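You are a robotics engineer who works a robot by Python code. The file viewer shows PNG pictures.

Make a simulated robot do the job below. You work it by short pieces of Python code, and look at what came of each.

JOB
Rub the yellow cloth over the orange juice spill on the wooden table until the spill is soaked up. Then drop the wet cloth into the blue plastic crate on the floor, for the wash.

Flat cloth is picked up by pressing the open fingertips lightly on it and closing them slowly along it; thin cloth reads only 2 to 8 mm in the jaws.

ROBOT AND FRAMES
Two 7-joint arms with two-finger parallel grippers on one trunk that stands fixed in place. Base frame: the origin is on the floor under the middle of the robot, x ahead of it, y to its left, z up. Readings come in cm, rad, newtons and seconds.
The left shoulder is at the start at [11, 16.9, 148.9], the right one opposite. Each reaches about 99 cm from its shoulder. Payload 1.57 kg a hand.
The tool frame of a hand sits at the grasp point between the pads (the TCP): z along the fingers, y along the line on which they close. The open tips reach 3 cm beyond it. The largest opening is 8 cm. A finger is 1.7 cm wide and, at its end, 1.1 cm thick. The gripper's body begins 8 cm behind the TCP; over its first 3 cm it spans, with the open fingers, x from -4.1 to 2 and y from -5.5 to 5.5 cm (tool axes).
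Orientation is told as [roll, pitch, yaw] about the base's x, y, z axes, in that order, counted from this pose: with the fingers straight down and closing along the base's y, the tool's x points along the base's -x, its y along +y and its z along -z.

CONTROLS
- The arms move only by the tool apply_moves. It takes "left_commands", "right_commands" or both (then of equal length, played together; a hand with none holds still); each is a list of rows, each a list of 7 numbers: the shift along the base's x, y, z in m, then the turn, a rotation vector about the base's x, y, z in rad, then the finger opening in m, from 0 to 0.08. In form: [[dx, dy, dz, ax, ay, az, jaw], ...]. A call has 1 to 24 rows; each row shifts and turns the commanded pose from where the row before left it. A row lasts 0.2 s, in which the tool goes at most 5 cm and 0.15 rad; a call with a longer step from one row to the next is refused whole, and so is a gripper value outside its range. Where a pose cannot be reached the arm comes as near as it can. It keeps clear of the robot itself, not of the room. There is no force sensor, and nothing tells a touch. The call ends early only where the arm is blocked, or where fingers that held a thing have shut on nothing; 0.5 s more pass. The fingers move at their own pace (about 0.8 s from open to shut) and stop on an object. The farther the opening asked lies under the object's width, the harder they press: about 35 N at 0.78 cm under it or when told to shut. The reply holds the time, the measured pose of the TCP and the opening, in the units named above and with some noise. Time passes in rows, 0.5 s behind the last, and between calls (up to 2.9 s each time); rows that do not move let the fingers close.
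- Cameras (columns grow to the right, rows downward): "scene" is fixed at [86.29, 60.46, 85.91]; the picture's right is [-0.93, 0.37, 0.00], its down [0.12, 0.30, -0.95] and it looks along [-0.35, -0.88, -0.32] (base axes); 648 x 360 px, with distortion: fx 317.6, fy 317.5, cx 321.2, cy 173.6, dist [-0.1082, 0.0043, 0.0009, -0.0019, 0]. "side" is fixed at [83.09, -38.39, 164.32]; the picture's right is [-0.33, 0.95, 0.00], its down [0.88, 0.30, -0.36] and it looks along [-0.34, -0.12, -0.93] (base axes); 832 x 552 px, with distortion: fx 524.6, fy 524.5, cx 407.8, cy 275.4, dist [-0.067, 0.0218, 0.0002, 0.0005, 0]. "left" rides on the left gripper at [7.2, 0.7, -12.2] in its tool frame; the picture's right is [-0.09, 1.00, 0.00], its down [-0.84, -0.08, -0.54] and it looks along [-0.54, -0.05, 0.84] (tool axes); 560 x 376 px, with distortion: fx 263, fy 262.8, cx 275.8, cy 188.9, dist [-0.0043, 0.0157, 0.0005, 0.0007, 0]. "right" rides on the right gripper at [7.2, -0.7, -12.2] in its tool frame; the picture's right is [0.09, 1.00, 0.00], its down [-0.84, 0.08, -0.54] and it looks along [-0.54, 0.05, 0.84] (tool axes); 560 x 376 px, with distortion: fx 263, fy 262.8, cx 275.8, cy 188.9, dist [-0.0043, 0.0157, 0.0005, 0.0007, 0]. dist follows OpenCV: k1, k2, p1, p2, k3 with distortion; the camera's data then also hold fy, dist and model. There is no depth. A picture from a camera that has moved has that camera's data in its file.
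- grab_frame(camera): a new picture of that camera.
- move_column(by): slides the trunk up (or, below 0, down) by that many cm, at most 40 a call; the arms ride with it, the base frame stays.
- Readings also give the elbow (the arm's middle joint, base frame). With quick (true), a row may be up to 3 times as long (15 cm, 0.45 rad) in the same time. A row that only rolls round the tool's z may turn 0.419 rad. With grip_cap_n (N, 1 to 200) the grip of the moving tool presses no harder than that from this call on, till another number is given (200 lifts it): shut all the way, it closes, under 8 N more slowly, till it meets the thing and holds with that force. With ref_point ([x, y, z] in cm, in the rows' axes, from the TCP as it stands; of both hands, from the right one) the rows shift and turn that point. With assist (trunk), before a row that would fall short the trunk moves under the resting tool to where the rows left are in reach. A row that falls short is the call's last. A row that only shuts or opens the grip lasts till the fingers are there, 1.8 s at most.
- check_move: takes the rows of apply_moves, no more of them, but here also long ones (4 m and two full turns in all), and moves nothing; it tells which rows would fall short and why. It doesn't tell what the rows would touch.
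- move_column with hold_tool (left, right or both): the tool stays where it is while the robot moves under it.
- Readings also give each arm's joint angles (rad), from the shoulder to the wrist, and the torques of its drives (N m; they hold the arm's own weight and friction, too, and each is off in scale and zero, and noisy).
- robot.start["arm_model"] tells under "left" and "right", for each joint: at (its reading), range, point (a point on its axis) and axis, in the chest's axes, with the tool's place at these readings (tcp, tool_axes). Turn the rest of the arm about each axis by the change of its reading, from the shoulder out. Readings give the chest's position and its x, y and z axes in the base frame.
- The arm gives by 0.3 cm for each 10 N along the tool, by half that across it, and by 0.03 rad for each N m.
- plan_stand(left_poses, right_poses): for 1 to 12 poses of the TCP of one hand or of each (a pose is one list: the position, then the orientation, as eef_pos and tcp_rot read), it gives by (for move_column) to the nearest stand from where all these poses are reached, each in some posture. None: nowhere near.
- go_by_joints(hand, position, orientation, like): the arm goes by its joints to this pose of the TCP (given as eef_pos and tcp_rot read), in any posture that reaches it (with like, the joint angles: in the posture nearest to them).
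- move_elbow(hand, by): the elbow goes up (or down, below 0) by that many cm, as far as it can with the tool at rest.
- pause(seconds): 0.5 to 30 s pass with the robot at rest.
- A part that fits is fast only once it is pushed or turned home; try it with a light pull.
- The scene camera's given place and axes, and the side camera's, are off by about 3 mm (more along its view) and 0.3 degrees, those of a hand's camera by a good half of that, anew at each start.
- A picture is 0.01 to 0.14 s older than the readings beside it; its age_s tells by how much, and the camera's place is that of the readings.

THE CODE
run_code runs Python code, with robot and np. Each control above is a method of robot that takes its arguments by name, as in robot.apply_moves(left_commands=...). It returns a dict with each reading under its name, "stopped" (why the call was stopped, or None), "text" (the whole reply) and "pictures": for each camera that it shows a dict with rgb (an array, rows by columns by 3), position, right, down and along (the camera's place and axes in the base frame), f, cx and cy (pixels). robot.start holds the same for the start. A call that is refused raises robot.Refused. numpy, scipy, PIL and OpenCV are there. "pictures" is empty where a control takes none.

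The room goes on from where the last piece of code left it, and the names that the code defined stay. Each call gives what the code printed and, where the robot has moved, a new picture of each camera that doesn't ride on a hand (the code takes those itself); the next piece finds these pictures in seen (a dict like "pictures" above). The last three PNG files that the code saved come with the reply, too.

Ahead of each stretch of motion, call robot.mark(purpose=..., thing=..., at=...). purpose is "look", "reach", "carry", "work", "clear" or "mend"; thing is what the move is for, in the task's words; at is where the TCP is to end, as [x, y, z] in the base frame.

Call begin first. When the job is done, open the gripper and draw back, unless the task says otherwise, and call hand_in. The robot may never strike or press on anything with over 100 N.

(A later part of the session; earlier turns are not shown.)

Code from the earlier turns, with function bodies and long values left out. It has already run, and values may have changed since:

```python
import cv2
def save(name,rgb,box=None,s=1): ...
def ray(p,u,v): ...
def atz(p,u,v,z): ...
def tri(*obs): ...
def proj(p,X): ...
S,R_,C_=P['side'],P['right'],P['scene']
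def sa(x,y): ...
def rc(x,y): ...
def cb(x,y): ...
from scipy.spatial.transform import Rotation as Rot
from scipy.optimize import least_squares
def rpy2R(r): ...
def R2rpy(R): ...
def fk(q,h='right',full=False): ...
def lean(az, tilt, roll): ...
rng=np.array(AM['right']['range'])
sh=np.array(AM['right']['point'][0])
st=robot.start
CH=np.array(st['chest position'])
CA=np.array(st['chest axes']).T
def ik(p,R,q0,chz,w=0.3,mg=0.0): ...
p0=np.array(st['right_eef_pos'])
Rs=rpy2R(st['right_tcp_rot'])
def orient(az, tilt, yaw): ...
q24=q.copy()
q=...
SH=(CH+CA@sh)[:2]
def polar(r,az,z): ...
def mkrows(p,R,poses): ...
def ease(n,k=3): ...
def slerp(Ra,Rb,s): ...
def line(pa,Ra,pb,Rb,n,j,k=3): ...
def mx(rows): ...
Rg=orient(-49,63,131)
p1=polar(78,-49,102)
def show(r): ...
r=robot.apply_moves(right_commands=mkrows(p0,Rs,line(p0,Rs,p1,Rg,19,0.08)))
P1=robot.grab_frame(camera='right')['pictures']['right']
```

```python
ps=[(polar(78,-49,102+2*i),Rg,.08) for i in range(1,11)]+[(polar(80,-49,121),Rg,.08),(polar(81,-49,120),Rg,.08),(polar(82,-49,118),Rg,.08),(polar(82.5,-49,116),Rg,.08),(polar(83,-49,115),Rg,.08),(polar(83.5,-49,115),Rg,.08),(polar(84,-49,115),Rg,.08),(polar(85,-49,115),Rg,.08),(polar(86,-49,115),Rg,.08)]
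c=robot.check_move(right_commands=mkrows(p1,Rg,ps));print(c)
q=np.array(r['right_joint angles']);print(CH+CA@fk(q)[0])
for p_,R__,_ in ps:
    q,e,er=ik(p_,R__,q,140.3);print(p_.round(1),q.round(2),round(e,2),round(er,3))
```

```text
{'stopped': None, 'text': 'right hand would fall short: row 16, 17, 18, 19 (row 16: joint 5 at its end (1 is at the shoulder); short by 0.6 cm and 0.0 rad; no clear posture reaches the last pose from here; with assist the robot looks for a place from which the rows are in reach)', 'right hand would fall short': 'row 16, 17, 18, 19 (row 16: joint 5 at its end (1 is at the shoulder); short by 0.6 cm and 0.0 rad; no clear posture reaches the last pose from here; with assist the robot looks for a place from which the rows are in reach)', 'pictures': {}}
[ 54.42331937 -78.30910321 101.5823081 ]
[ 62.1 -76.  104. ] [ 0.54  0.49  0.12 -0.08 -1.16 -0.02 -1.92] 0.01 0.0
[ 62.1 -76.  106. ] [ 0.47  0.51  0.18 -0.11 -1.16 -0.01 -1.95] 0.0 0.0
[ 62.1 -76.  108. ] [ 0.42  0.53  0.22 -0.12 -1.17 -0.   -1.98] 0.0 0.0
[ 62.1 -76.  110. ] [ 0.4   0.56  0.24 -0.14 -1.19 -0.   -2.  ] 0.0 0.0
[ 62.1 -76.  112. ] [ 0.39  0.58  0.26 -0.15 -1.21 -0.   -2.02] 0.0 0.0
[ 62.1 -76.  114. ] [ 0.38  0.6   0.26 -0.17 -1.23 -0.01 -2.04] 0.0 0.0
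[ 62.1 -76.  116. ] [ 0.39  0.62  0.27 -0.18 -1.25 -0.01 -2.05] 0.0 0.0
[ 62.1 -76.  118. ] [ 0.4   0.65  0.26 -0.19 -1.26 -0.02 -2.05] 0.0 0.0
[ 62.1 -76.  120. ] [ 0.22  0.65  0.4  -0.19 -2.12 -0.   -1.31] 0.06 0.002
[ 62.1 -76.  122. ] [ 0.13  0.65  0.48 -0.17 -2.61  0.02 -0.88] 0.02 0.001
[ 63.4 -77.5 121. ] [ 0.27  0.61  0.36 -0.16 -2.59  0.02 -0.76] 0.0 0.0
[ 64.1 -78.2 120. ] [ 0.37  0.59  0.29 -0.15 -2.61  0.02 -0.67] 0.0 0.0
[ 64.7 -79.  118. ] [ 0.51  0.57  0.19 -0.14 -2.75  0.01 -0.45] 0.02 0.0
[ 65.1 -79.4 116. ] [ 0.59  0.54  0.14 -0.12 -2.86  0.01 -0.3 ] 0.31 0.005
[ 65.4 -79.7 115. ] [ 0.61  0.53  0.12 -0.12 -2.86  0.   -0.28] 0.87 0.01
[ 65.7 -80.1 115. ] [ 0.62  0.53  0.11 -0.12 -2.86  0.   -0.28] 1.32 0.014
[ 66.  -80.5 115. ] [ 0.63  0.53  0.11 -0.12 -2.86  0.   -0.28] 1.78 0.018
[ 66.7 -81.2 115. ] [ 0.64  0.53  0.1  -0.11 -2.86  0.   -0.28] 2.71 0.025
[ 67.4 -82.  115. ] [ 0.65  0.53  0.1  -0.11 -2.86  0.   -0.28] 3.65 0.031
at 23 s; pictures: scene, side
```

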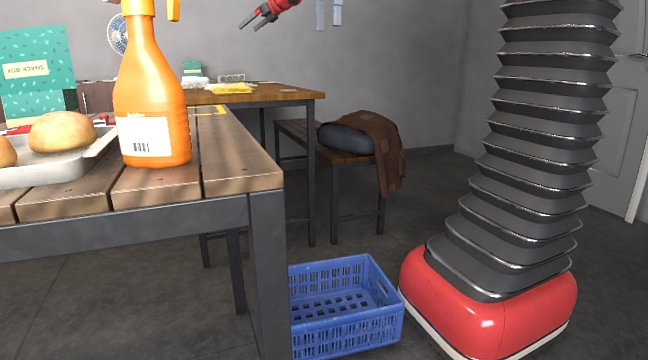

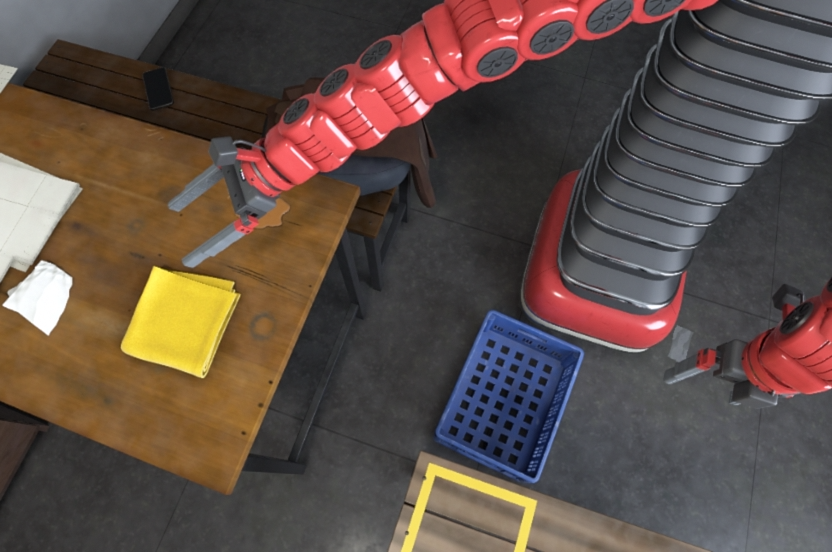

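```python
for tl in (45,55,63,68):
    for az in (-40,-49,-57):
        out=[]
        for rr in (78,80,81,82,83,84,85,86):
            out.append((rr,robot.plan_stand(right_poses=[list(polar(rr,-49,77))+list(R2rpy(orient(az,tl,az+180)))])['by']))
        print(tl,az,out)
for H in (14,20,26):
  for az in (-40,-45,-49,-54):
    Rn=orient(az,63,az+180)
    ps=[(polar(78,-49,102+H*i/8),Rg,.08) for i in range(1,9)]
    ps+=line(polar(78,-49,102+H),Rg,polar(82,-49,102+H-6),Rn,6,.08,1)
    ps+=[(polar(82+.5*i,-49,102+H-6),Rn,.08) for i in range(1,9)]
    print(H,az,robot.check_move(right_commands=mkrows(p1,Rg,ps))['text'][:170])
```

```text
45 -40 [(78, -50.0), (80, None), (81, None), (82, None), (83, None), (84, None), (85, None), (86, None)]
45 -49 [(78, -50.0), (80, None), (81, None), (82, None), (83, None), (84, None), (85, None), (86, None)]
45 -57 [(78, -50.0), (80, None), (81, None), (82, None), (83, None), (84, None), (85, None), (86, None)]
55 -40 [(78, -50.0), (80, -60.0), (81, -50.0), (82, None), (83, None), (84, None), (85, None), (86, None)]
55 -49 [(78, -50.0), (80, -60.0), (81, -50.0), (82, None), (83, None), (84, None), (85, None), (86, None)]
55 -57 [(78, -50.0), (80, -60.0), (81, -50.0), (82, -50.0), (83, None), (84, None), (85, None), (86, None)]
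63 -40 [(78, -50.0), (80, -60.0), (81, -60.0), (82, -60.0), (83, -50.0), (84, None), (85, None), (86, None)]
63 -49 [(78, -50.0), (80, -50.0), (81, -60.0), (82, -60.0), (83, -50.0), (84, None), (85, None), (86, None)]
63 -57 [(78, -50.0), (80, -60.0), (81, -60.0), (82, -60.0), (83, -50.0), (84, None), (85, None), (86, None)]
68 -40 [(78, -50.0), (80, -50.0), (81, -60.0), (82, -60.0), (83, -60.0), (84, -50.0), (85, None), (86, None)]
68 -49 [(78, -50.0), (80, -50.0), (81, -60.0), (82, -60.0), (83, -60.0), (84, -60.0), (85, -50.0), (86, None)]
68 -57 [(78, -50.0), (80, -50.0), (81, -60.0), (82, -60.0), (83, -60.0), (84, -60.0), (85, None), (86, None)]
14 -40 right hand would fall short: row 14, 16, 17, 18, 19, 20, 21, 22 (row 14: the arm can't take that pose from this posture; short by 0.7 cm and 0.017 rad; no clear posture r
14 -45 right hand would fall short: row 16, 17, 18, 19, 20, 21, 22 (row 16: the arm can't take that pose from this posture; short by 0.7 cm and 0.017 rad; no clear posture reach
14 -49 right hand would fall short: row 14, 15, 17, 18, 19, 20, 21, 22 (row 14: the arm can't take that pose from this posture; short by 0.4 cm and 0.0 rad; no clear posture rea
14 -54 right hand would fall short: row 16, 17, 18, 19, 20, 21, 22 (row 16: the arm can't take that pose from this posture; short by 0.7 cm and 0.017 rad; no clear posture reach
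20 -40 right hand would fall short: row 17, 18, 19, 20, 21, 22 (row 17: the arm can't take that pose from this posture; short by 0.4 cm and 0.0 rad; no clear posture reaches the
20 -45 right hand would fall short: row 18, 19, 20, 21, 22 (row 18: joint 5 at its end (1 is at the shoulder); short by 0.6 cm and 0.0 rad; no clear posture reaches the last pos
20 -49 right hand would fall short: row 17, 18, 19, 20, 21, 22 (row 17: joint 5 at its end (1 is at the shoulder); short by 0.6 cm and 0.0 rad; no clear posture reaches the last
20 -54 right hand would fall short: row 13, 14, 15, 16, 17, 18, 19, 20, 21, 22 (row 13: joint 5 at its end (1 is at the shoulder); short by 0.9 cm and 0.017 rad; no clear postur
26 -40 right hand would fall short: row 19, 20, 21, 22 (row 19: the arm can't take that pose from this posture; short by 0.5 cm and 0.0 rad; no clear posture reaches the last po
26 -45 right hand would fall short: row 19, 20, 21, 22 (row 19: joint 5 at its end (1 is at the shoulder); short by 0.5 cm and 0.0 rad; no clear posture reaches the last pose fr
26 -49 right hand would fall short: row 16, 17, 19, 21, 22 (row 16: joint 5 at its end (1 is at the shoulder); short by 0.6 cm and 0.0 rad; no clear posture reaches the last pos
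26 -54 right hand would fall short: row 11, 12, 13, 14, 15, 16, 17, 18, 20, 21, 22 (row 11: joint 5 at its end (1 is at the shoulder); short by 0.4 cm and 0.0 rad; no clear post
at 23 s; pictures: scene, side
```

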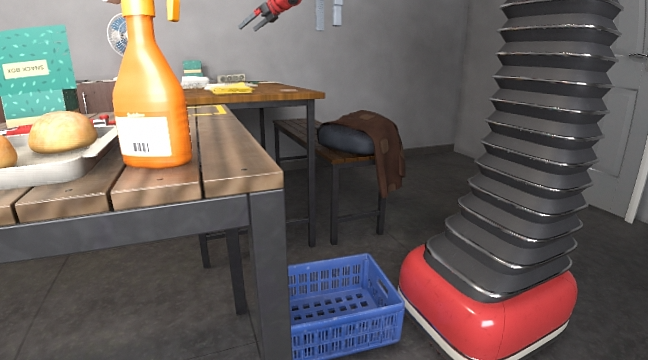

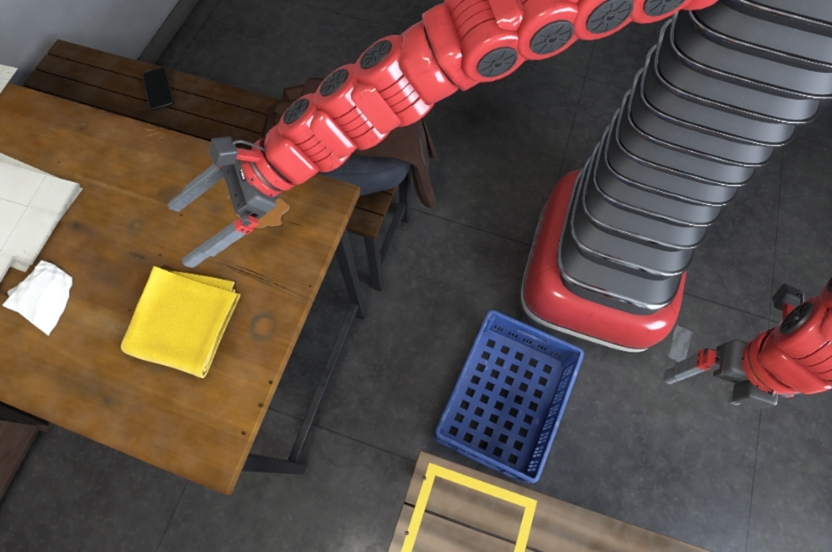

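```python
robot.mark(purpose='reach',thing='yellow cloth',at=[65,-79.4,77])
r=robot.move_column(by=-25,hold_tool='right');show(r)
if r['stopped'] is None and abs(r['right_eef_pos'][2]-102)<1:
    r=robot.move_column(by=-18);show(r)
P2=robot.grab_frame(camera='right')['pictures']['right'];save('a.png',P2['rgb'],None,2)
```

```text
None t 25.6
  right_eef_pos [62.08, -75.87, 101.92]
  right_tcp_rot [0.0, 1.096, 2.285]
  right_grip_width 8.02
  right_joint angles [0.302, 0.639, 0.443, -0.199, -1.323, 0.049, -2.196]
  right_joint torques [0.25, 12.68, -3.22, 3.6, 0.04, 0.57, 0.01]
  right_elbow [38.16, -45.27, 123.56]
  chest position [0.39, -0.16, 127.81]
  left_eef_pos [59.2, -4.38, 84.01]
None t 28.4
  right_eef_pos [62.13, -75.97, 83.99]
  right_tcp_rot [-0.002, 1.096, 2.285]
  right_grip_width 8.02
  right_joint angles [0.305, 0.635, 0.44, -0.199, -1.318, 0.049, -2.192]
  right_joint torques [-0.41, 13.07, -2.67, 3.32, 0.16, 0.46, -0.01]
  right_elbow [38.01, -45.4, 105.91]
  chest position [0.4, -0.2, 110.09]
  left_eef_pos [59.22, -4.27, 65.94]
at 28 s; pictures: scene, side, a.png
```

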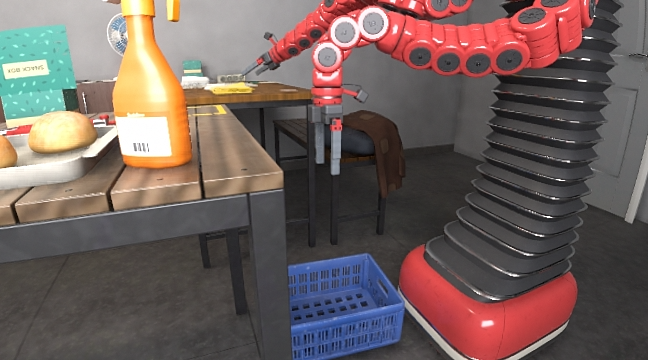

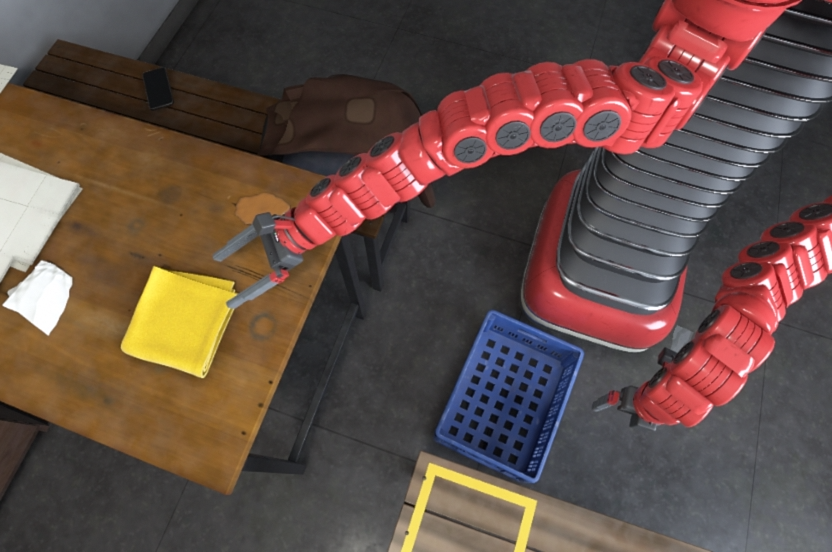

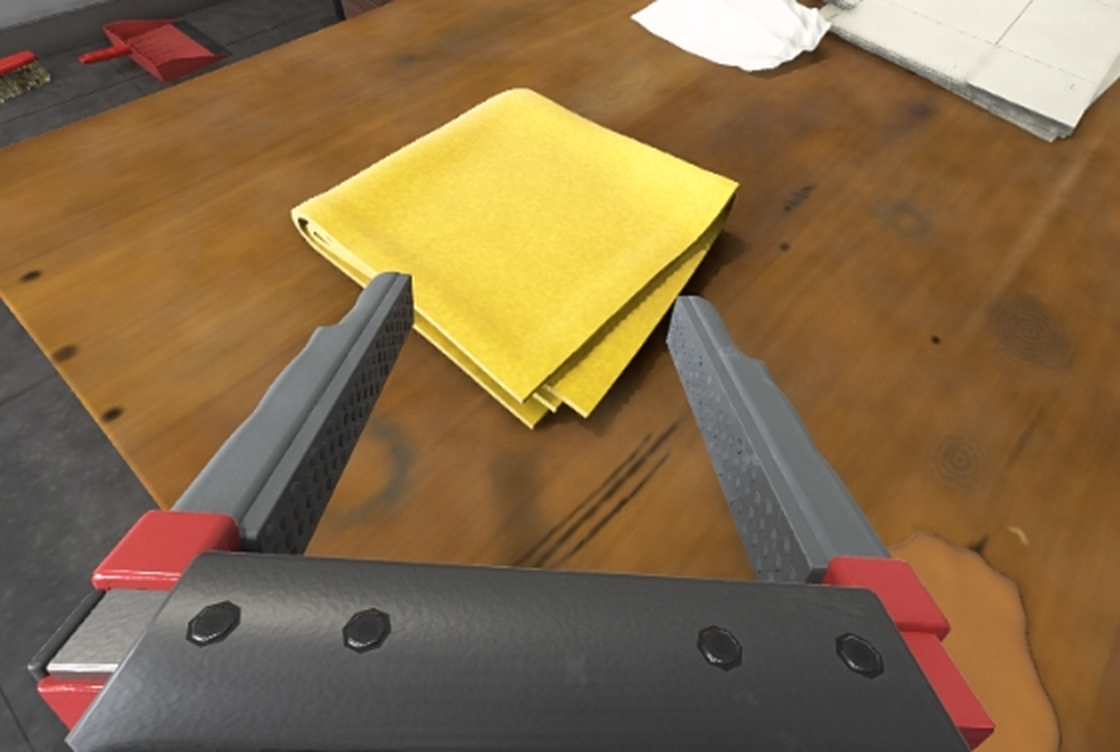

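```python
def dark(p,u,v,w=4):
    g=cv2.GaussianBlur(np.asarray(p['rgb']).astype(float).sum(2),(0,0),0.7)
    u0,v0=int(round(u)),int(round(v));a=g[v0-w:v0+w+1,u0-w:u0+w+1]
    d=np.clip(np.median(a)-a-0.4*(np.median(a)-a.min()),0,None)
    yy,xx=np.mgrid[-w:w+1,-w:w+1]
    return (p,u0+(d*xx).sum()/d.sum(),v0+(d*yy).sum()/d.sum())
def h(p,x,y): return (p,(x+.5)/2-.5,(y+.5)/2-.5)
for s_,h_ in [((320,420),(784,246)),((405,260),(935,340)),((762,928),(66,353)),((722,1020),(30,276))]:
    print(tri(dark(*sa(*s_)),dark(*h(P2,*h_),w=6)))
print(tri(dark(*sa(762,928)),dark(*h(P2,112,414),w=6)),tri(dark(*sa(722,1020)),dark(*h(P2,66,353),w=6)),tri(dark(S,244,433),dark(*h(P2,30,276),w=6)))
print('speck',tri(rc(51,198),h(P2,1019,533)),tri(rc(51,198),h(P2,1019,533),sa(596,188)))
print('top',tri(h(P1,513,519),h(P2,522,402)))
print('2nd',tri(h(P1,521,529),h(P2,533,428),sa(641,577)))
print('3rd',tri(h(P1,533,520),h(P2,554,411),sa(620,560)))
print('4th',tri(h(P1,552,524),h(P2,586,417),sa(617,527)))
print('a',tri(h(P1,651,367),h(P2,738,184),sa(297,465)))
print('c',tri(h(P2,292,212),sa(497,910)))
print('d',tri(h(P1,512,280),h(P2,520,88),sa(165,795)))
save('a.png',P2['rgb'],(130,30,390,230),5)
save('b.png',P1['rgb'],(180,130,340,280),7)
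```

```text
(array([ 61.43, -95.24,  75.22]), [0.06, 0.06])
(array([ 52.52, -95.52,  75.18]), [0.06, 0.06])
(array([ 76.61, -65.46,  77.9 ]), [0.73, 0.73])
(array([ 80.62, -65.82,  78.01]), [1.09, 1.09])
(array([ 76.08, -65.55,  75.1 ]), [0.07, 0.07]) (array([ 80.15, -65.55,  75.1 ]), [0.08, 0.08]) (array([ 85.29, -66.33,  75.08]), [0.08, 0.08])
speck (array([ 45.69, -88.92,  74.68]), [0.12, 0.12]) (array([ 45.69, -88.75,  74.78]), [0.19, 0.09, 0.14])
top (array([ 64.35, -77.3 ,  76.43]), [0.05, 0.05])
2nd (array([ 63.52, -77.28,  75.43]), [0.14, 0.11, 0.06])
3rd (array([ 63.25, -78.21,  76.13]), [0.14, 0.11, 0.06])
4th (array([ 62.  , -78.8 ,  76.63]), [0.18, 0.15, 0.09])
a (array([ 64.65, -92.82,  78.9 ]), [0.14, 0.12, 0.12])
c (array([ 79.29, -76.32,  76.73]), [0.21, 0.21])
d (array([ 79.72, -92.33,  76.73]), [0.12, 0.14, 0.11])
at 28 s; pictures: a.png, b.png
```

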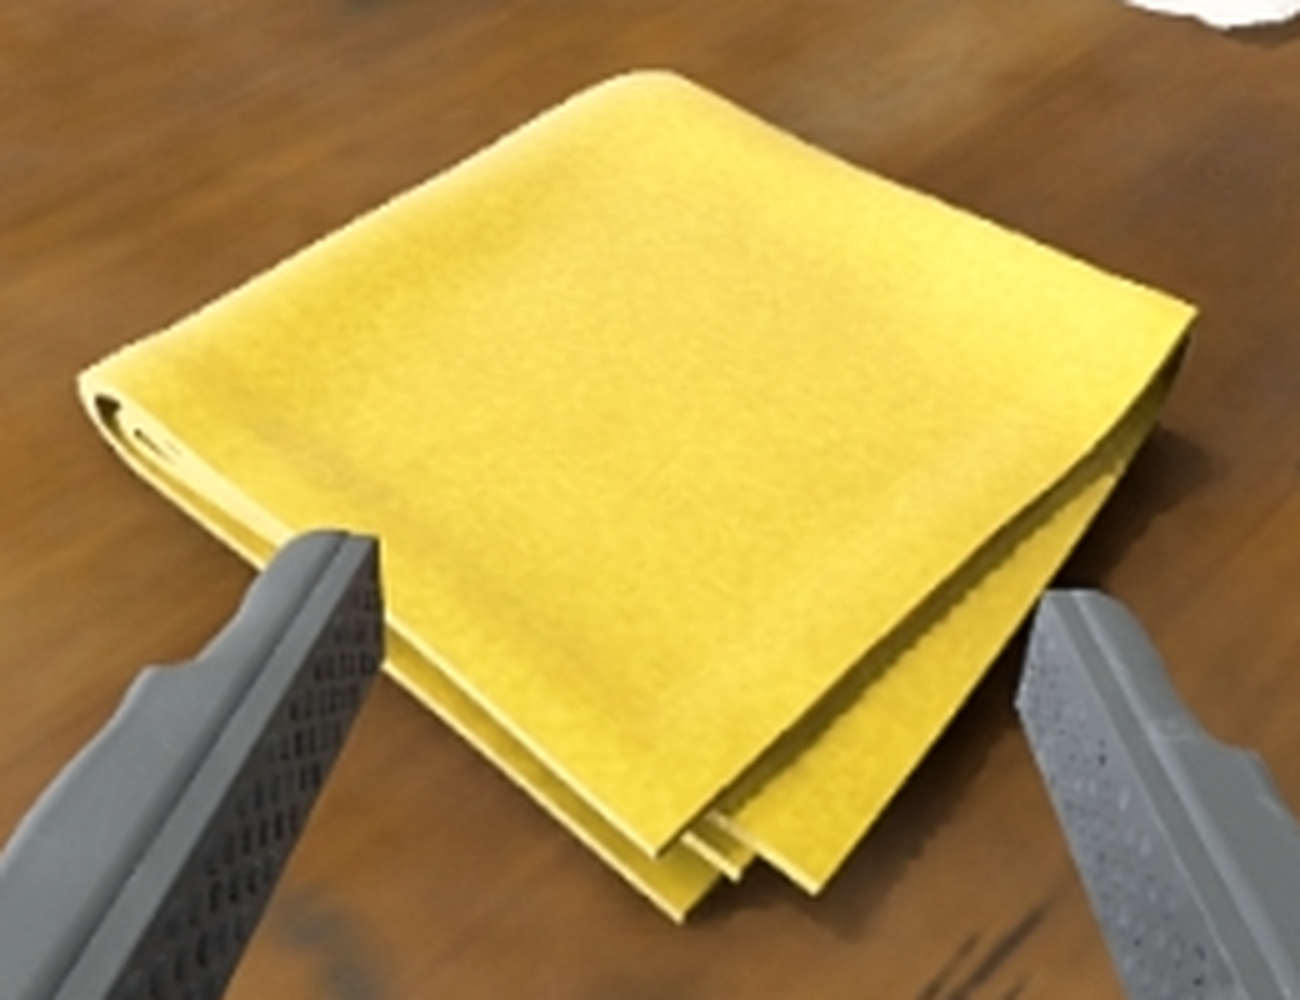

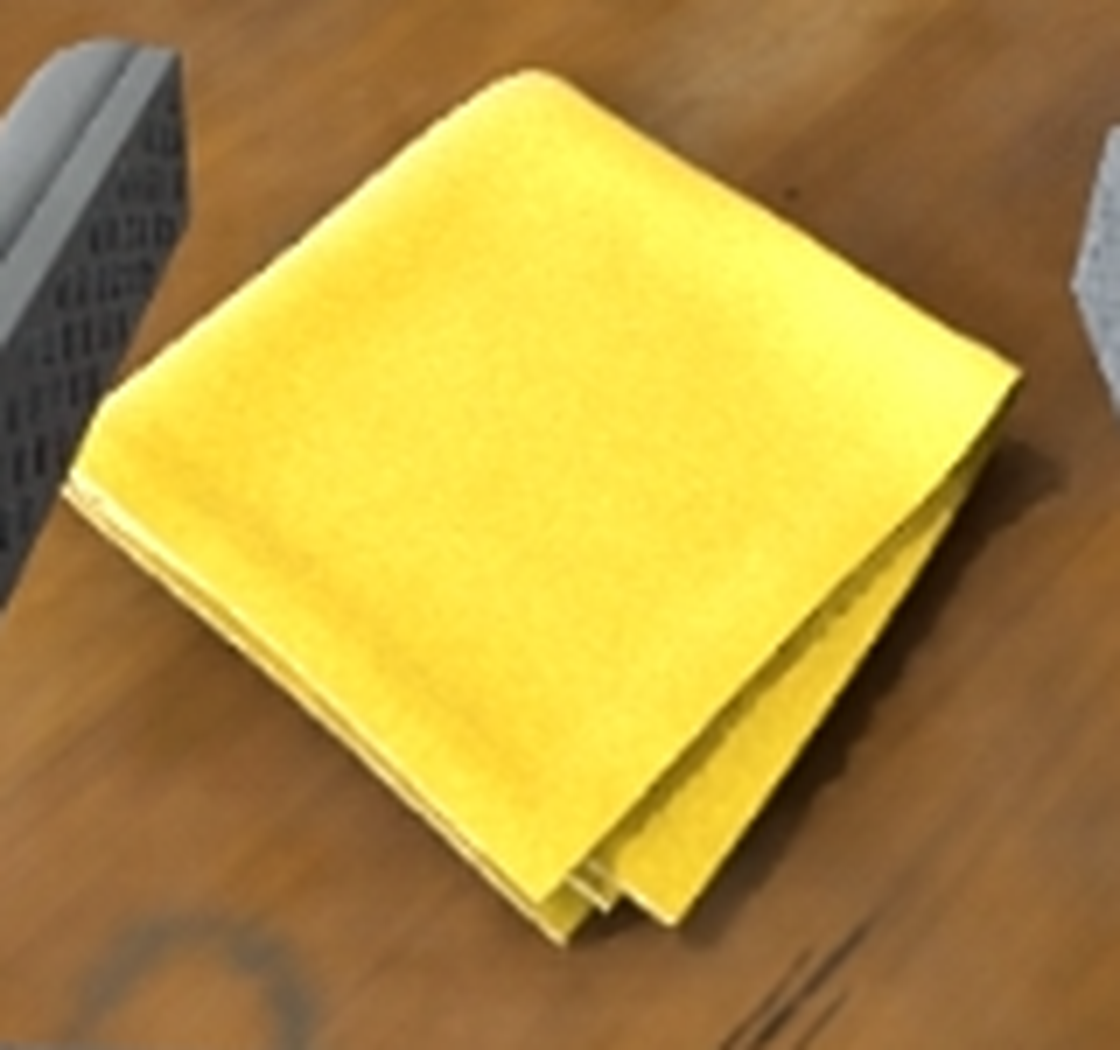

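```python
ZT=75.05
def cur(r): return np.array(r['right_eef_pos']),rpy2R(r['right_tcp_rot'])
pc,Rc=cur(r)
for tl in (63,66,68):
 for az in (-40,-45):
  for z in (85,87):
    Rn=orient(az,tl,az+180)
    ps=line(pc,Rc,polar(82,-48.5,z),Rn,6,.08,2)+[(polar(82+.3*i,-48.5,z),Rn,.08) for i in range(1,12)]
    print(tl,az,z,robot.check_move(right_commands=mkrows(pc,Rc,ps))['text'][28:170])
```

```text
63 -40 85  row 12, 13, 14, 15, 16, 17 (row 12: the arm can't take that pose from this posture; short by 0.3 cm and 0.0 rad; no clear posture reaches the
63 -40 87  row 13, 14, 15, 16, 17 (row 13: the arm can't take that pose from this posture; short by 0.3 cm and 0.0 rad; no clear posture reaches the las
63 -45 85  row 12, 13, 14, 15, 16, 17 (row 12: joint 5 at its end (1 is at the shoulder); short by 0.3 cm and 0.0 rad; no clear posture reaches the last
63 -45 87  row 13, 14, 15, 16, 17 (row 13: joint 5 at its end (1 is at the shoulder); short by 0.3 cm and 0.0 rad; no clear posture reaches the last pos
66 -40 85  row 13, 14, 15, 16, 17 (row 13: the arm can't take that pose from this posture; short by 0.5 cm and 0.0 rad; no clear posture reaches the las
66 -40 87  row 14, 15, 16, 17 (row 14: the arm can't take that pose from this posture; short by 0.5 cm and 0.017 rad; no clear posture reaches the last 
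66 -45 85  row 14, 15, 16, 17 (row 14: the arm can't take that pose from this posture; short by 0.5 cm and 0.017 rad; no clear posture reaches the last 
66 -45 87  row 15, 16, 17 (row 15: joint 5 at its end (1 is at the shoulder); short by 0.6 cm and 0.017 rad; no clear posture reaches the last pose from
68 -40 85  row 13, 14, 15, 16, 17 (row 13: the arm can't take that pose from this posture; short by 0.3 cm and 0.0 rad; no clear posture reaches the las
68 -40 87  row 15, 16, 17 (row 15: the arm can't take that pose from this posture; short by 0.4 cm and 0.0 rad; no clear posture reaches the last pose f
68 -45 85  row 14, 15, 16, 17 (row 14: the arm can't take that pose from this posture; short by 0.4 cm and 0.0 rad; no clear posture reaches the last po
68 -45 87  row 15, 16, 17 (row 15: the arm can't take that pose from this posture; short by 0.4 cm and 0.0 rad; no clear posture reaches the last pose f
at 28 s; pictures: scene, side
```

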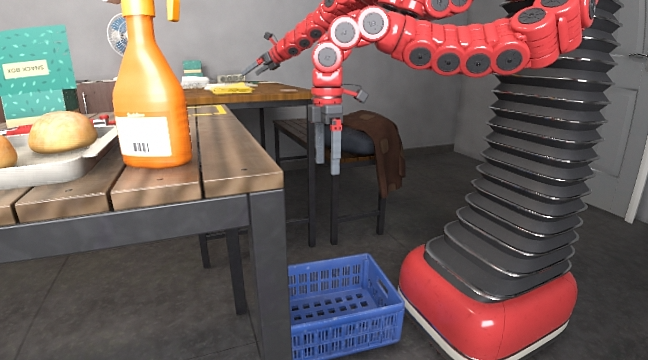

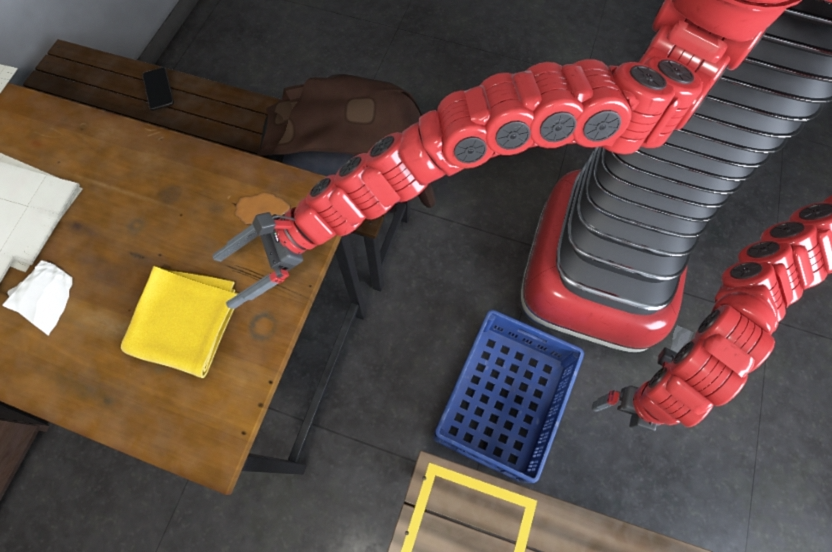

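```python
Rn=orient(-44,65,136);pn=polar(83.3,-48.7,86)
rows=mkrows(pc,Rc,line(pc,Rc,pn,Rn,6,.08,2))
print(robot.check_move(right_commands=rows+[[0,0,-.01,0,0,0,.08]]*2)['text'])
robot.mark(purpose='reach',thing='yellow cloth',at=[65.9,-79.7,77.8])
r=robot.apply_moves(right_commands=rows);show(r)
r=robot.move_column(by=float(79.2-r['right_eef_pos'][2]));show(r)
def tips(r):
    p,R=cur(r);w=r['right_grip_width']/2
    return np.array([p+R@np.array([-.85,s*(w+.3),3]) for s in (-1,1)]).round(2)
print(tips(r))
P3=robot.grab_frame(camera='right')['pictures']['right'];save('a.png',P3['rgb'],None,2)
```

```text
every row is in reach
None t 31.9
  right_eef_pos [65.99, -79.7, 85.91]
  right_tcp_rot [0.0, 1.136, 2.373]
  right_grip_width 8.02
  right_joint angles [0.717, 0.553, 0.122, -0.091, -2.356, 0.079, -0.871]
  right_joint torques [0.06, 17.02, -0.03, 4.35, 0.16, -0.45, 0.1]
  right_elbow [38.18, -49.17, 102.39]
  chest position [0.28, -0.13, 109.84]
  left_eef_pos [59.25, -4.3, 65.84]
None t 33.4
  right_eef_pos [65.99, -79.8, 79.21]
  right_tcp_rot [0.0, 1.138, 2.373]
  right_grip_width 8.02
  right_joint angles [0.714, 0.552, 0.124, -0.089, -2.349, 0.079, -0.878]
  right_joint torques [-0.19, 17.26, -0.27, 4.71, 0.15, -0.4, 0.06]
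  right_elbow [38.78, -48.96, 95.54]
  chest position [0.26, -0.19, 103.32]
  left_eef_pos [59.23, -4.39, 59.08]
[[ 70.69 -78.35  77.18]
 [ 64.7  -84.54  77.18]]
at 33 s; pictures: scene, side, a.png
```

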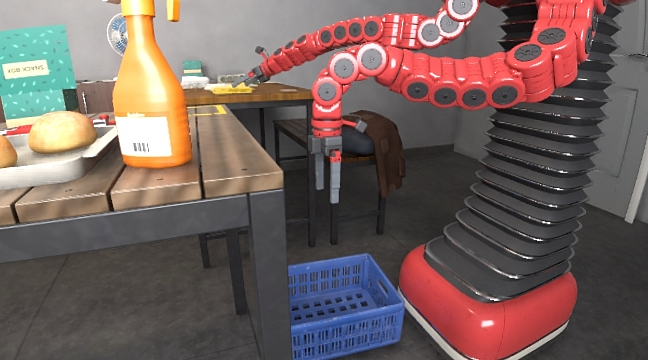

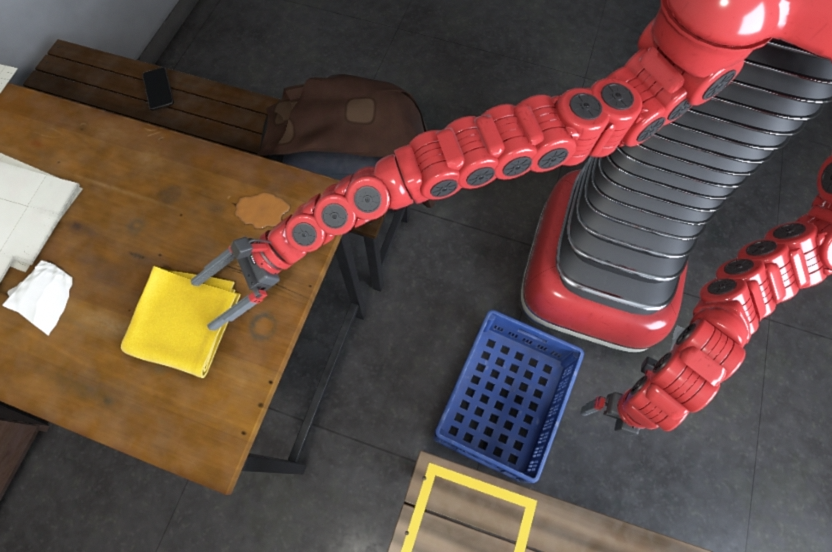

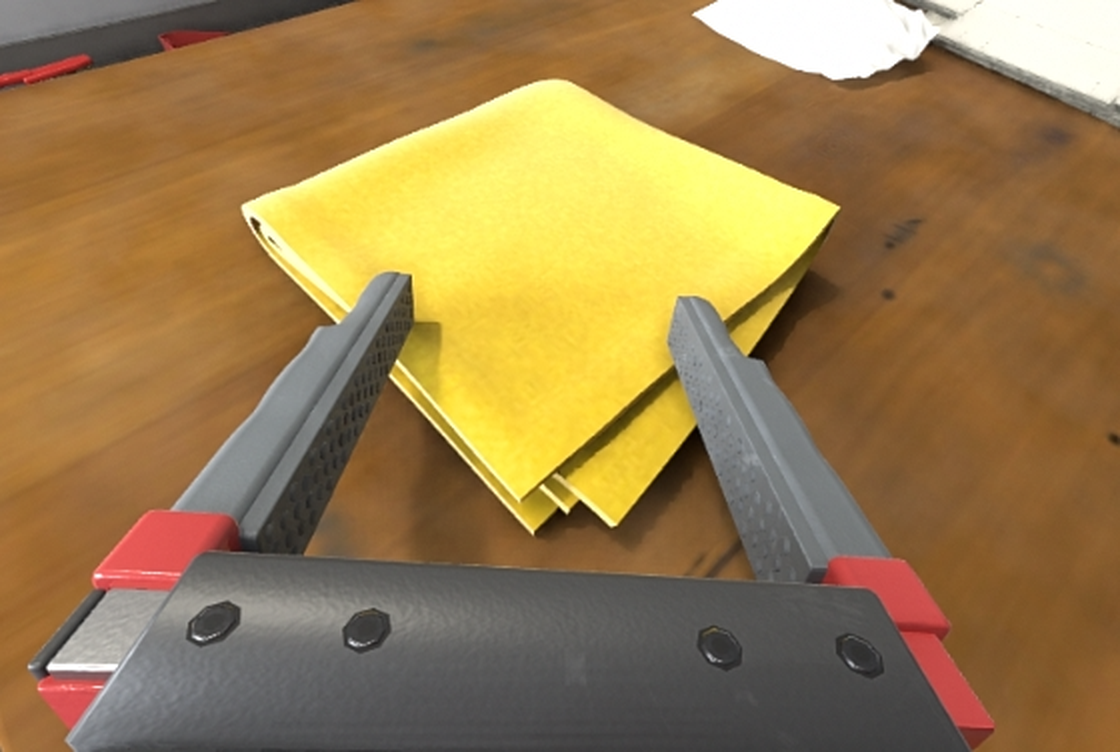

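```python
robot.mark(purpose='reach',thing='yellow cloth',at=[66.1,-79.6,77.8])
r=robot.apply_moves(right_commands=[[.001,.001,-.005,0,0,0,.08],[.001,.001,-.004,0,0,0,.08],[0,0,-.003,0,0,0,.08],[0,0,-.002,0,0,0,.08]]);show(r);print(tips(r))
P4=robot.grab_frame(camera='right')['pictures']['right'];save('a.png',P4['rgb'],None,2)
```

```text
None t 35.0
  right_eef_pos [66.13, -79.59, 78.16]
  right_tcp_rot [-0.001, 1.143, 2.372]
  right_grip_width 8.02
  right_joint angles [0.759, 0.539, 0.089, -0.08, -2.36, 0.07, -0.846]
  right_joint torques [-0.48, 6.29, -0.35, -4.64, 0.07, 1.73, 0.01]
  right_elbow [38.32, -49.24, 94.21]
  chest position [0.17, -0.13, 103.19]
  left_eef_pos [59.22, -4.38, 59.06]
[[ 70.84 -78.14  76.14]
 [ 64.84 -84.34  76.14]]
at 35 s; pictures: scene, side, a.png
```

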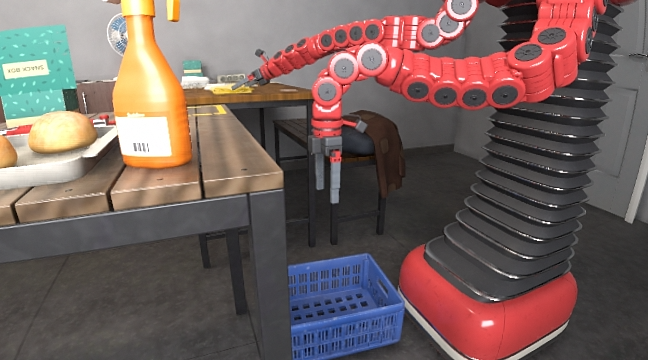

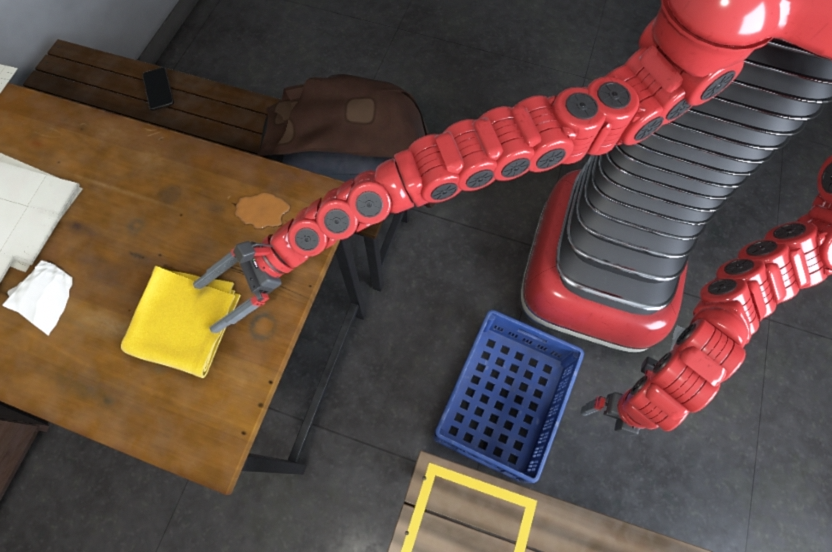

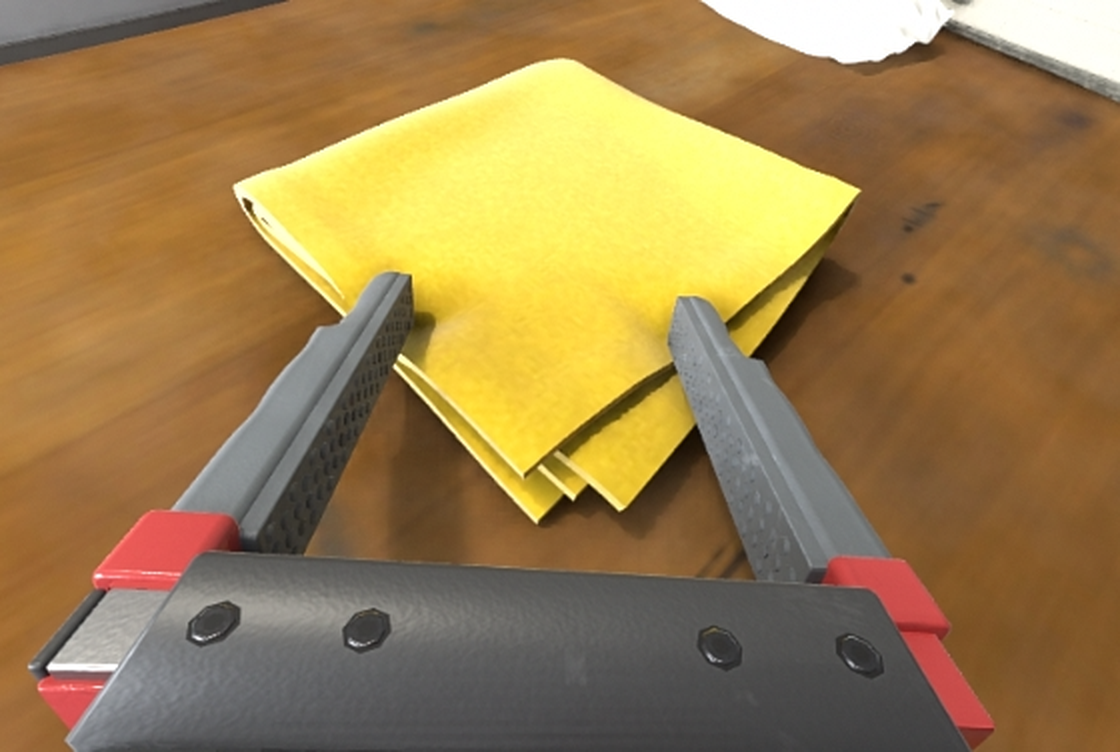

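```python
robot.mark(purpose='reach',thing='yellow cloth',at=[66.1,-79.6,78.1])
rows=[[0,0,0,0,0,0,float(j)] for j in np.linspace(.075,0,16)]+[[0,0,0,0,0,0,0.]]
rows[0][2]=0.001
r=robot.apply_moves(right_commands=rows);show(r);print(tips(r))
P5=robot.grab_frame(camera='right')['pictures']['right'];save('a.png',P5['rgb'],None,2)
s5=robot.grab_frame(camera='side')['pictures']['side'];save('b.png',s5['rgb'],(80,150,400,420),3)
c5=robot.grab_frame(camera='scene')['pictures']['scene'];save('c.png',c5['rgb'],(180,40,340,120),7)
```

```text
None t 43.2
  right_eef_pos [66.27, -79.59, 78.22]
  right_tcp_rot [0.009, 1.142, 2.384]
  right_grip_width 1.46
  right_joint angles [0.785, 0.541, 0.07, -0.084, -2.372, 0.068, -0.834]
  right_joint torques [-0.34, 7.83, -0.47, -3.69, 0.05, 1.63, 0.04]
  right_elbow [38.38, -49.34, 94.63]
  chest position [0.17, -0.14, 103.19]
  left_eef_pos [59.21, -4.37, 59.06]
[[ 68.69 -80.5   76.2 ]
 [ 67.26 -81.98  76.2 ]]
at 43 s; pictures: scene, side, a.png, b.png, c.png
```

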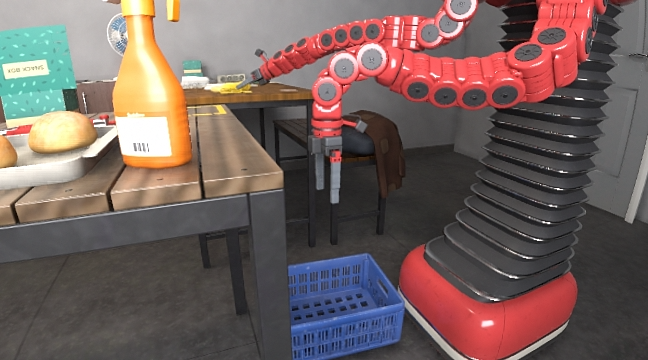

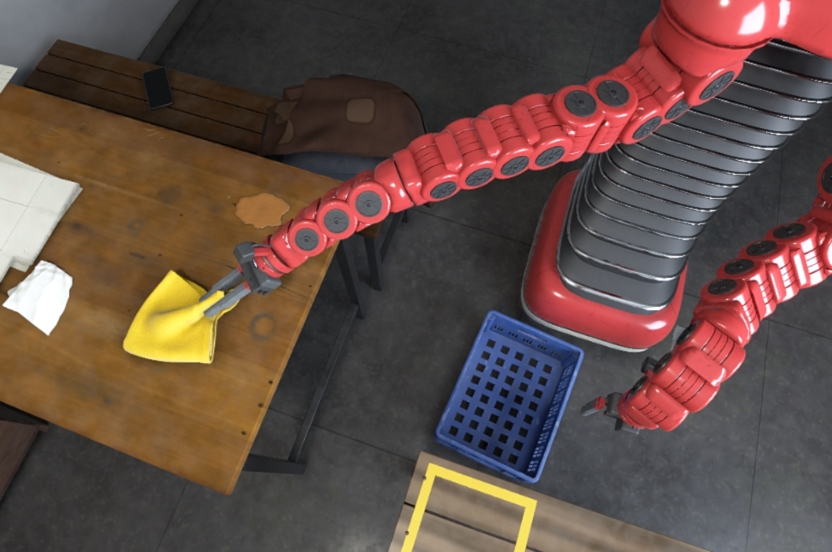

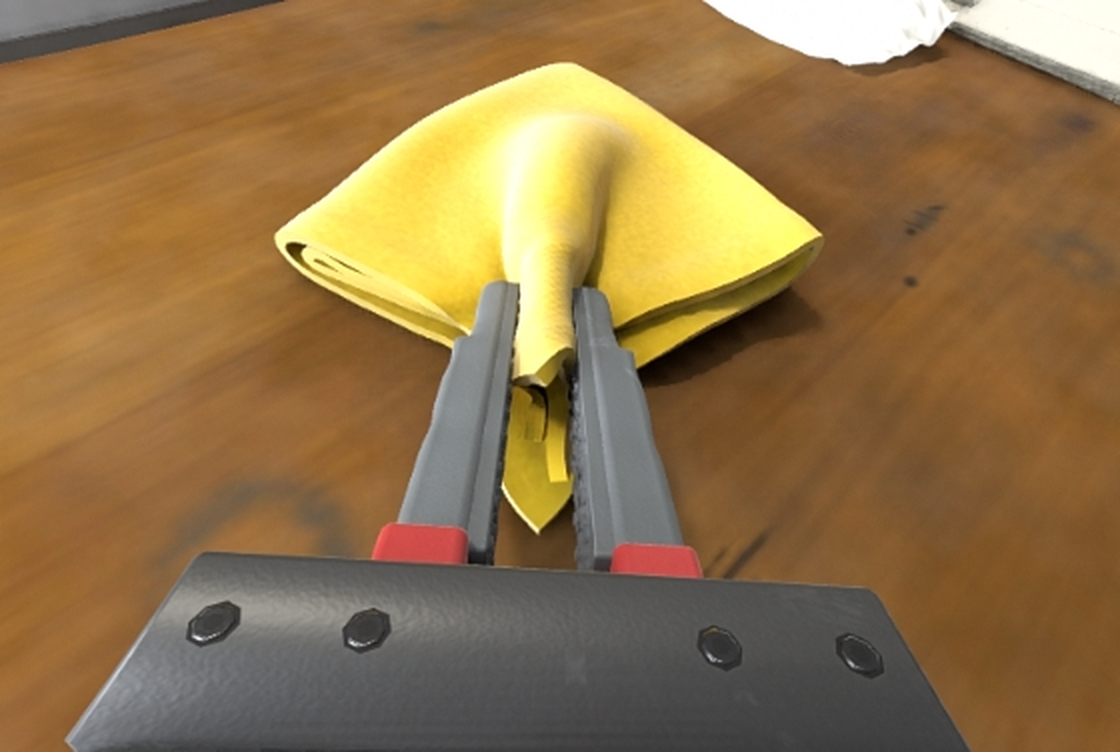

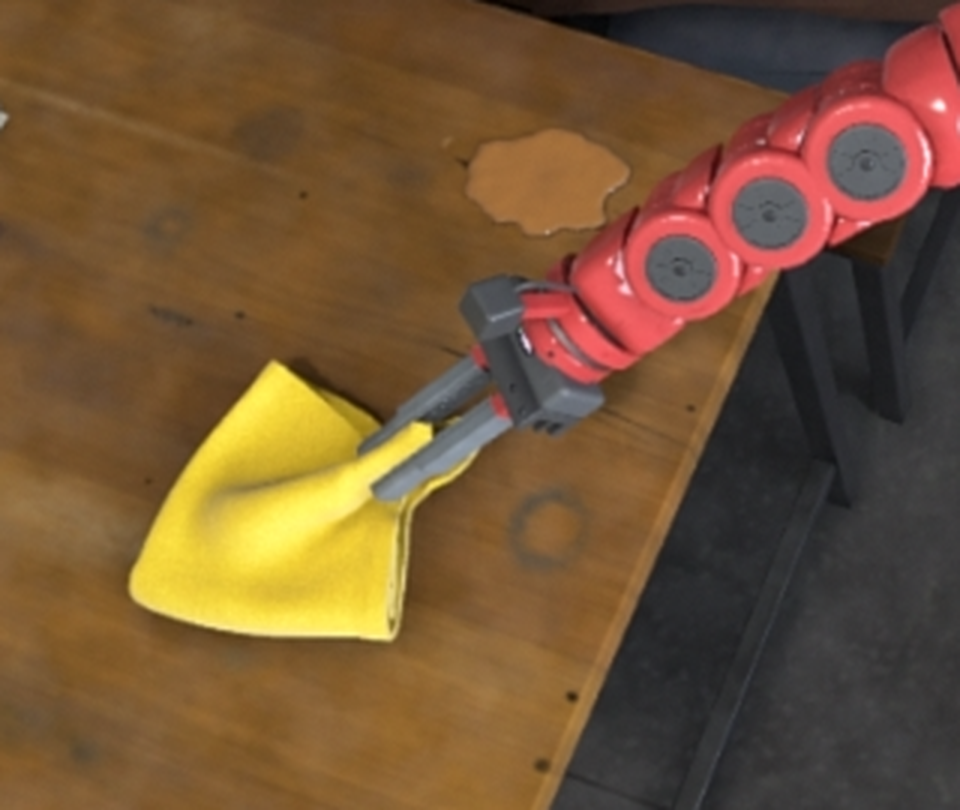

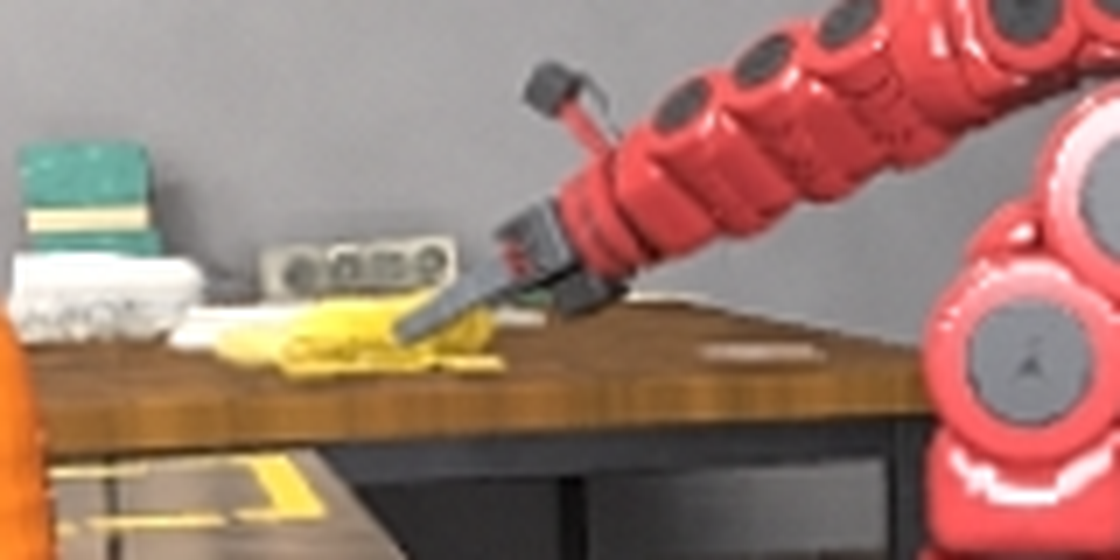

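```python
pc,Rc=cur(r)
SC=np.array([46.3,-81.0]);print(np.hypot(*(SC-SH)),np.degrees(np.arctan2(*(SC-SH)[::-1])))
def tcp_for(tip,R): return np.array(tip)-R@np.array([-.85,0,3])
for r1 in (79,77,75):
  for H in (9,12,15):
    for tl,haz in ((58,-52),(52,-50)):
        Ra=orient(-47,60,133);pa=polar(r1,-54,79.2)
        Rw=orient(haz,tl,haz+180)
        ps=line(pc,Rc,pa,Ra,5,0,1)
        ps+=[(pa-[0,0,H*i/3],Ra,0) for i in (1,2,3)]
        for th in np.linspace(0,-2*np.pi*1.25,16):
            ps.append((tcp_for([SC[0]+1+4.5*np.cos(th),SC[1]+1+6*np.sin(th),76.2-H],Rw),Rw,0))
        print(r1,H,tl,robot.check_move(right_commands=mkrows(pc,Rc,ps))['text'][:170])
```

```text
73.04066062604817 -61.03728317798094
79 9 58 every row is in reach
79 9 52 every row is in reach
79 12 58 every row is in reach
79 12 52 every row is in reach
79 15 58 every row is in reach
79 15 52 every row is in reach
77 9 58 every row is in reach
77 9 52 every row is in reach
77 12 58 every row is in reach
77 12 52 every row is in reach
77 15 58 every row is in reach
77 15 52 every row is in reach
75 9 58 every row is in reach
75 9 52 every row is in reach
75 12 58 every row is in reach
75 12 52 every row is in reach
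75 15 58 every row is in reach
75 15 52 every row is in reach
at 43 s; pictures: scene, side
```

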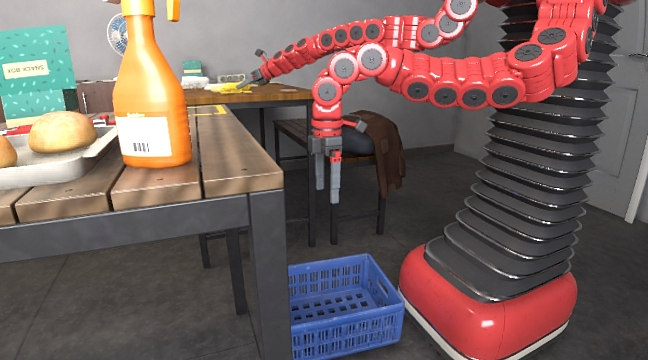

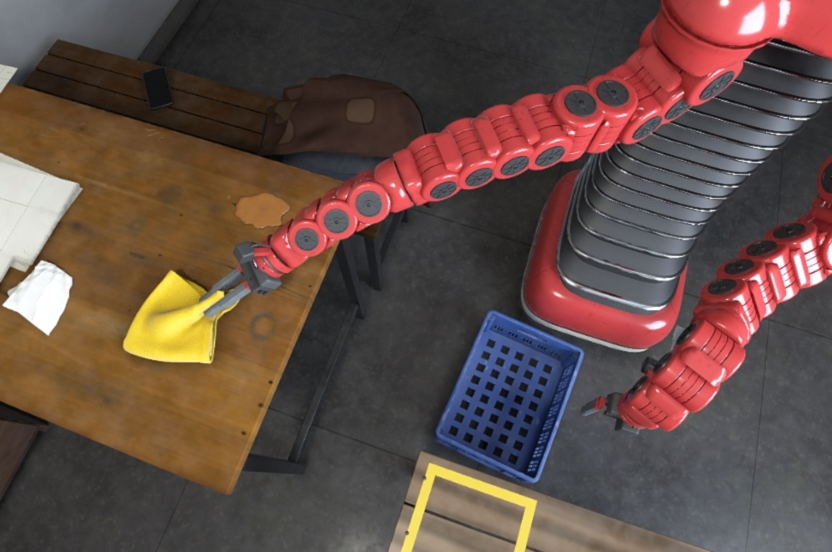

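```python
for H in (0,5,9):
    for tl,haz in ((64,-52),(60,-52),(55,-50),(60,-45),(60,-60)):
        Ra=orient(-47,62,133);pa=polar(77,-54,79.2)
        Rw=orient(haz,tl,haz+180)
        ps=line(pc,Rc,pa,Ra,5,0,1)
        ps+=[(pa-[0,0,H*i/2],Ra,0) for i in (1,2)]
        for th in np.linspace(0,-2*np.pi*1.25,17):
            ps.append((tcp_for([SC[0]-.5+5*np.cos(th),SC[1]+1.5+6.5*np.sin(th),76.2-H],Rw),Rw,0))
        print(H,tl,haz,robot.check_move(right_commands=mkrows(pc,Rc,ps))['text'][:190])
```

```text
0 64 -52 every row is in reach
0 60 -52 every row is in reach
0 55 -50 every row is in reach
0 60 -45 every row is in reach
0 60 -60 every row is in reach
5 64 -52 every row is in reach
5 60 -52 every row is in reach
5 55 -50 every row is in reach
5 60 -45 every row is in reach
5 60 -60 every row is in reach
9 64 -52 every row is in reach
9 60 -52 every row is in reach
9 55 -50 every row is in reach
9 60 -45 every row is in reach
9 60 -60 every row is in reach
at 43 s; pictures: scene, side
```

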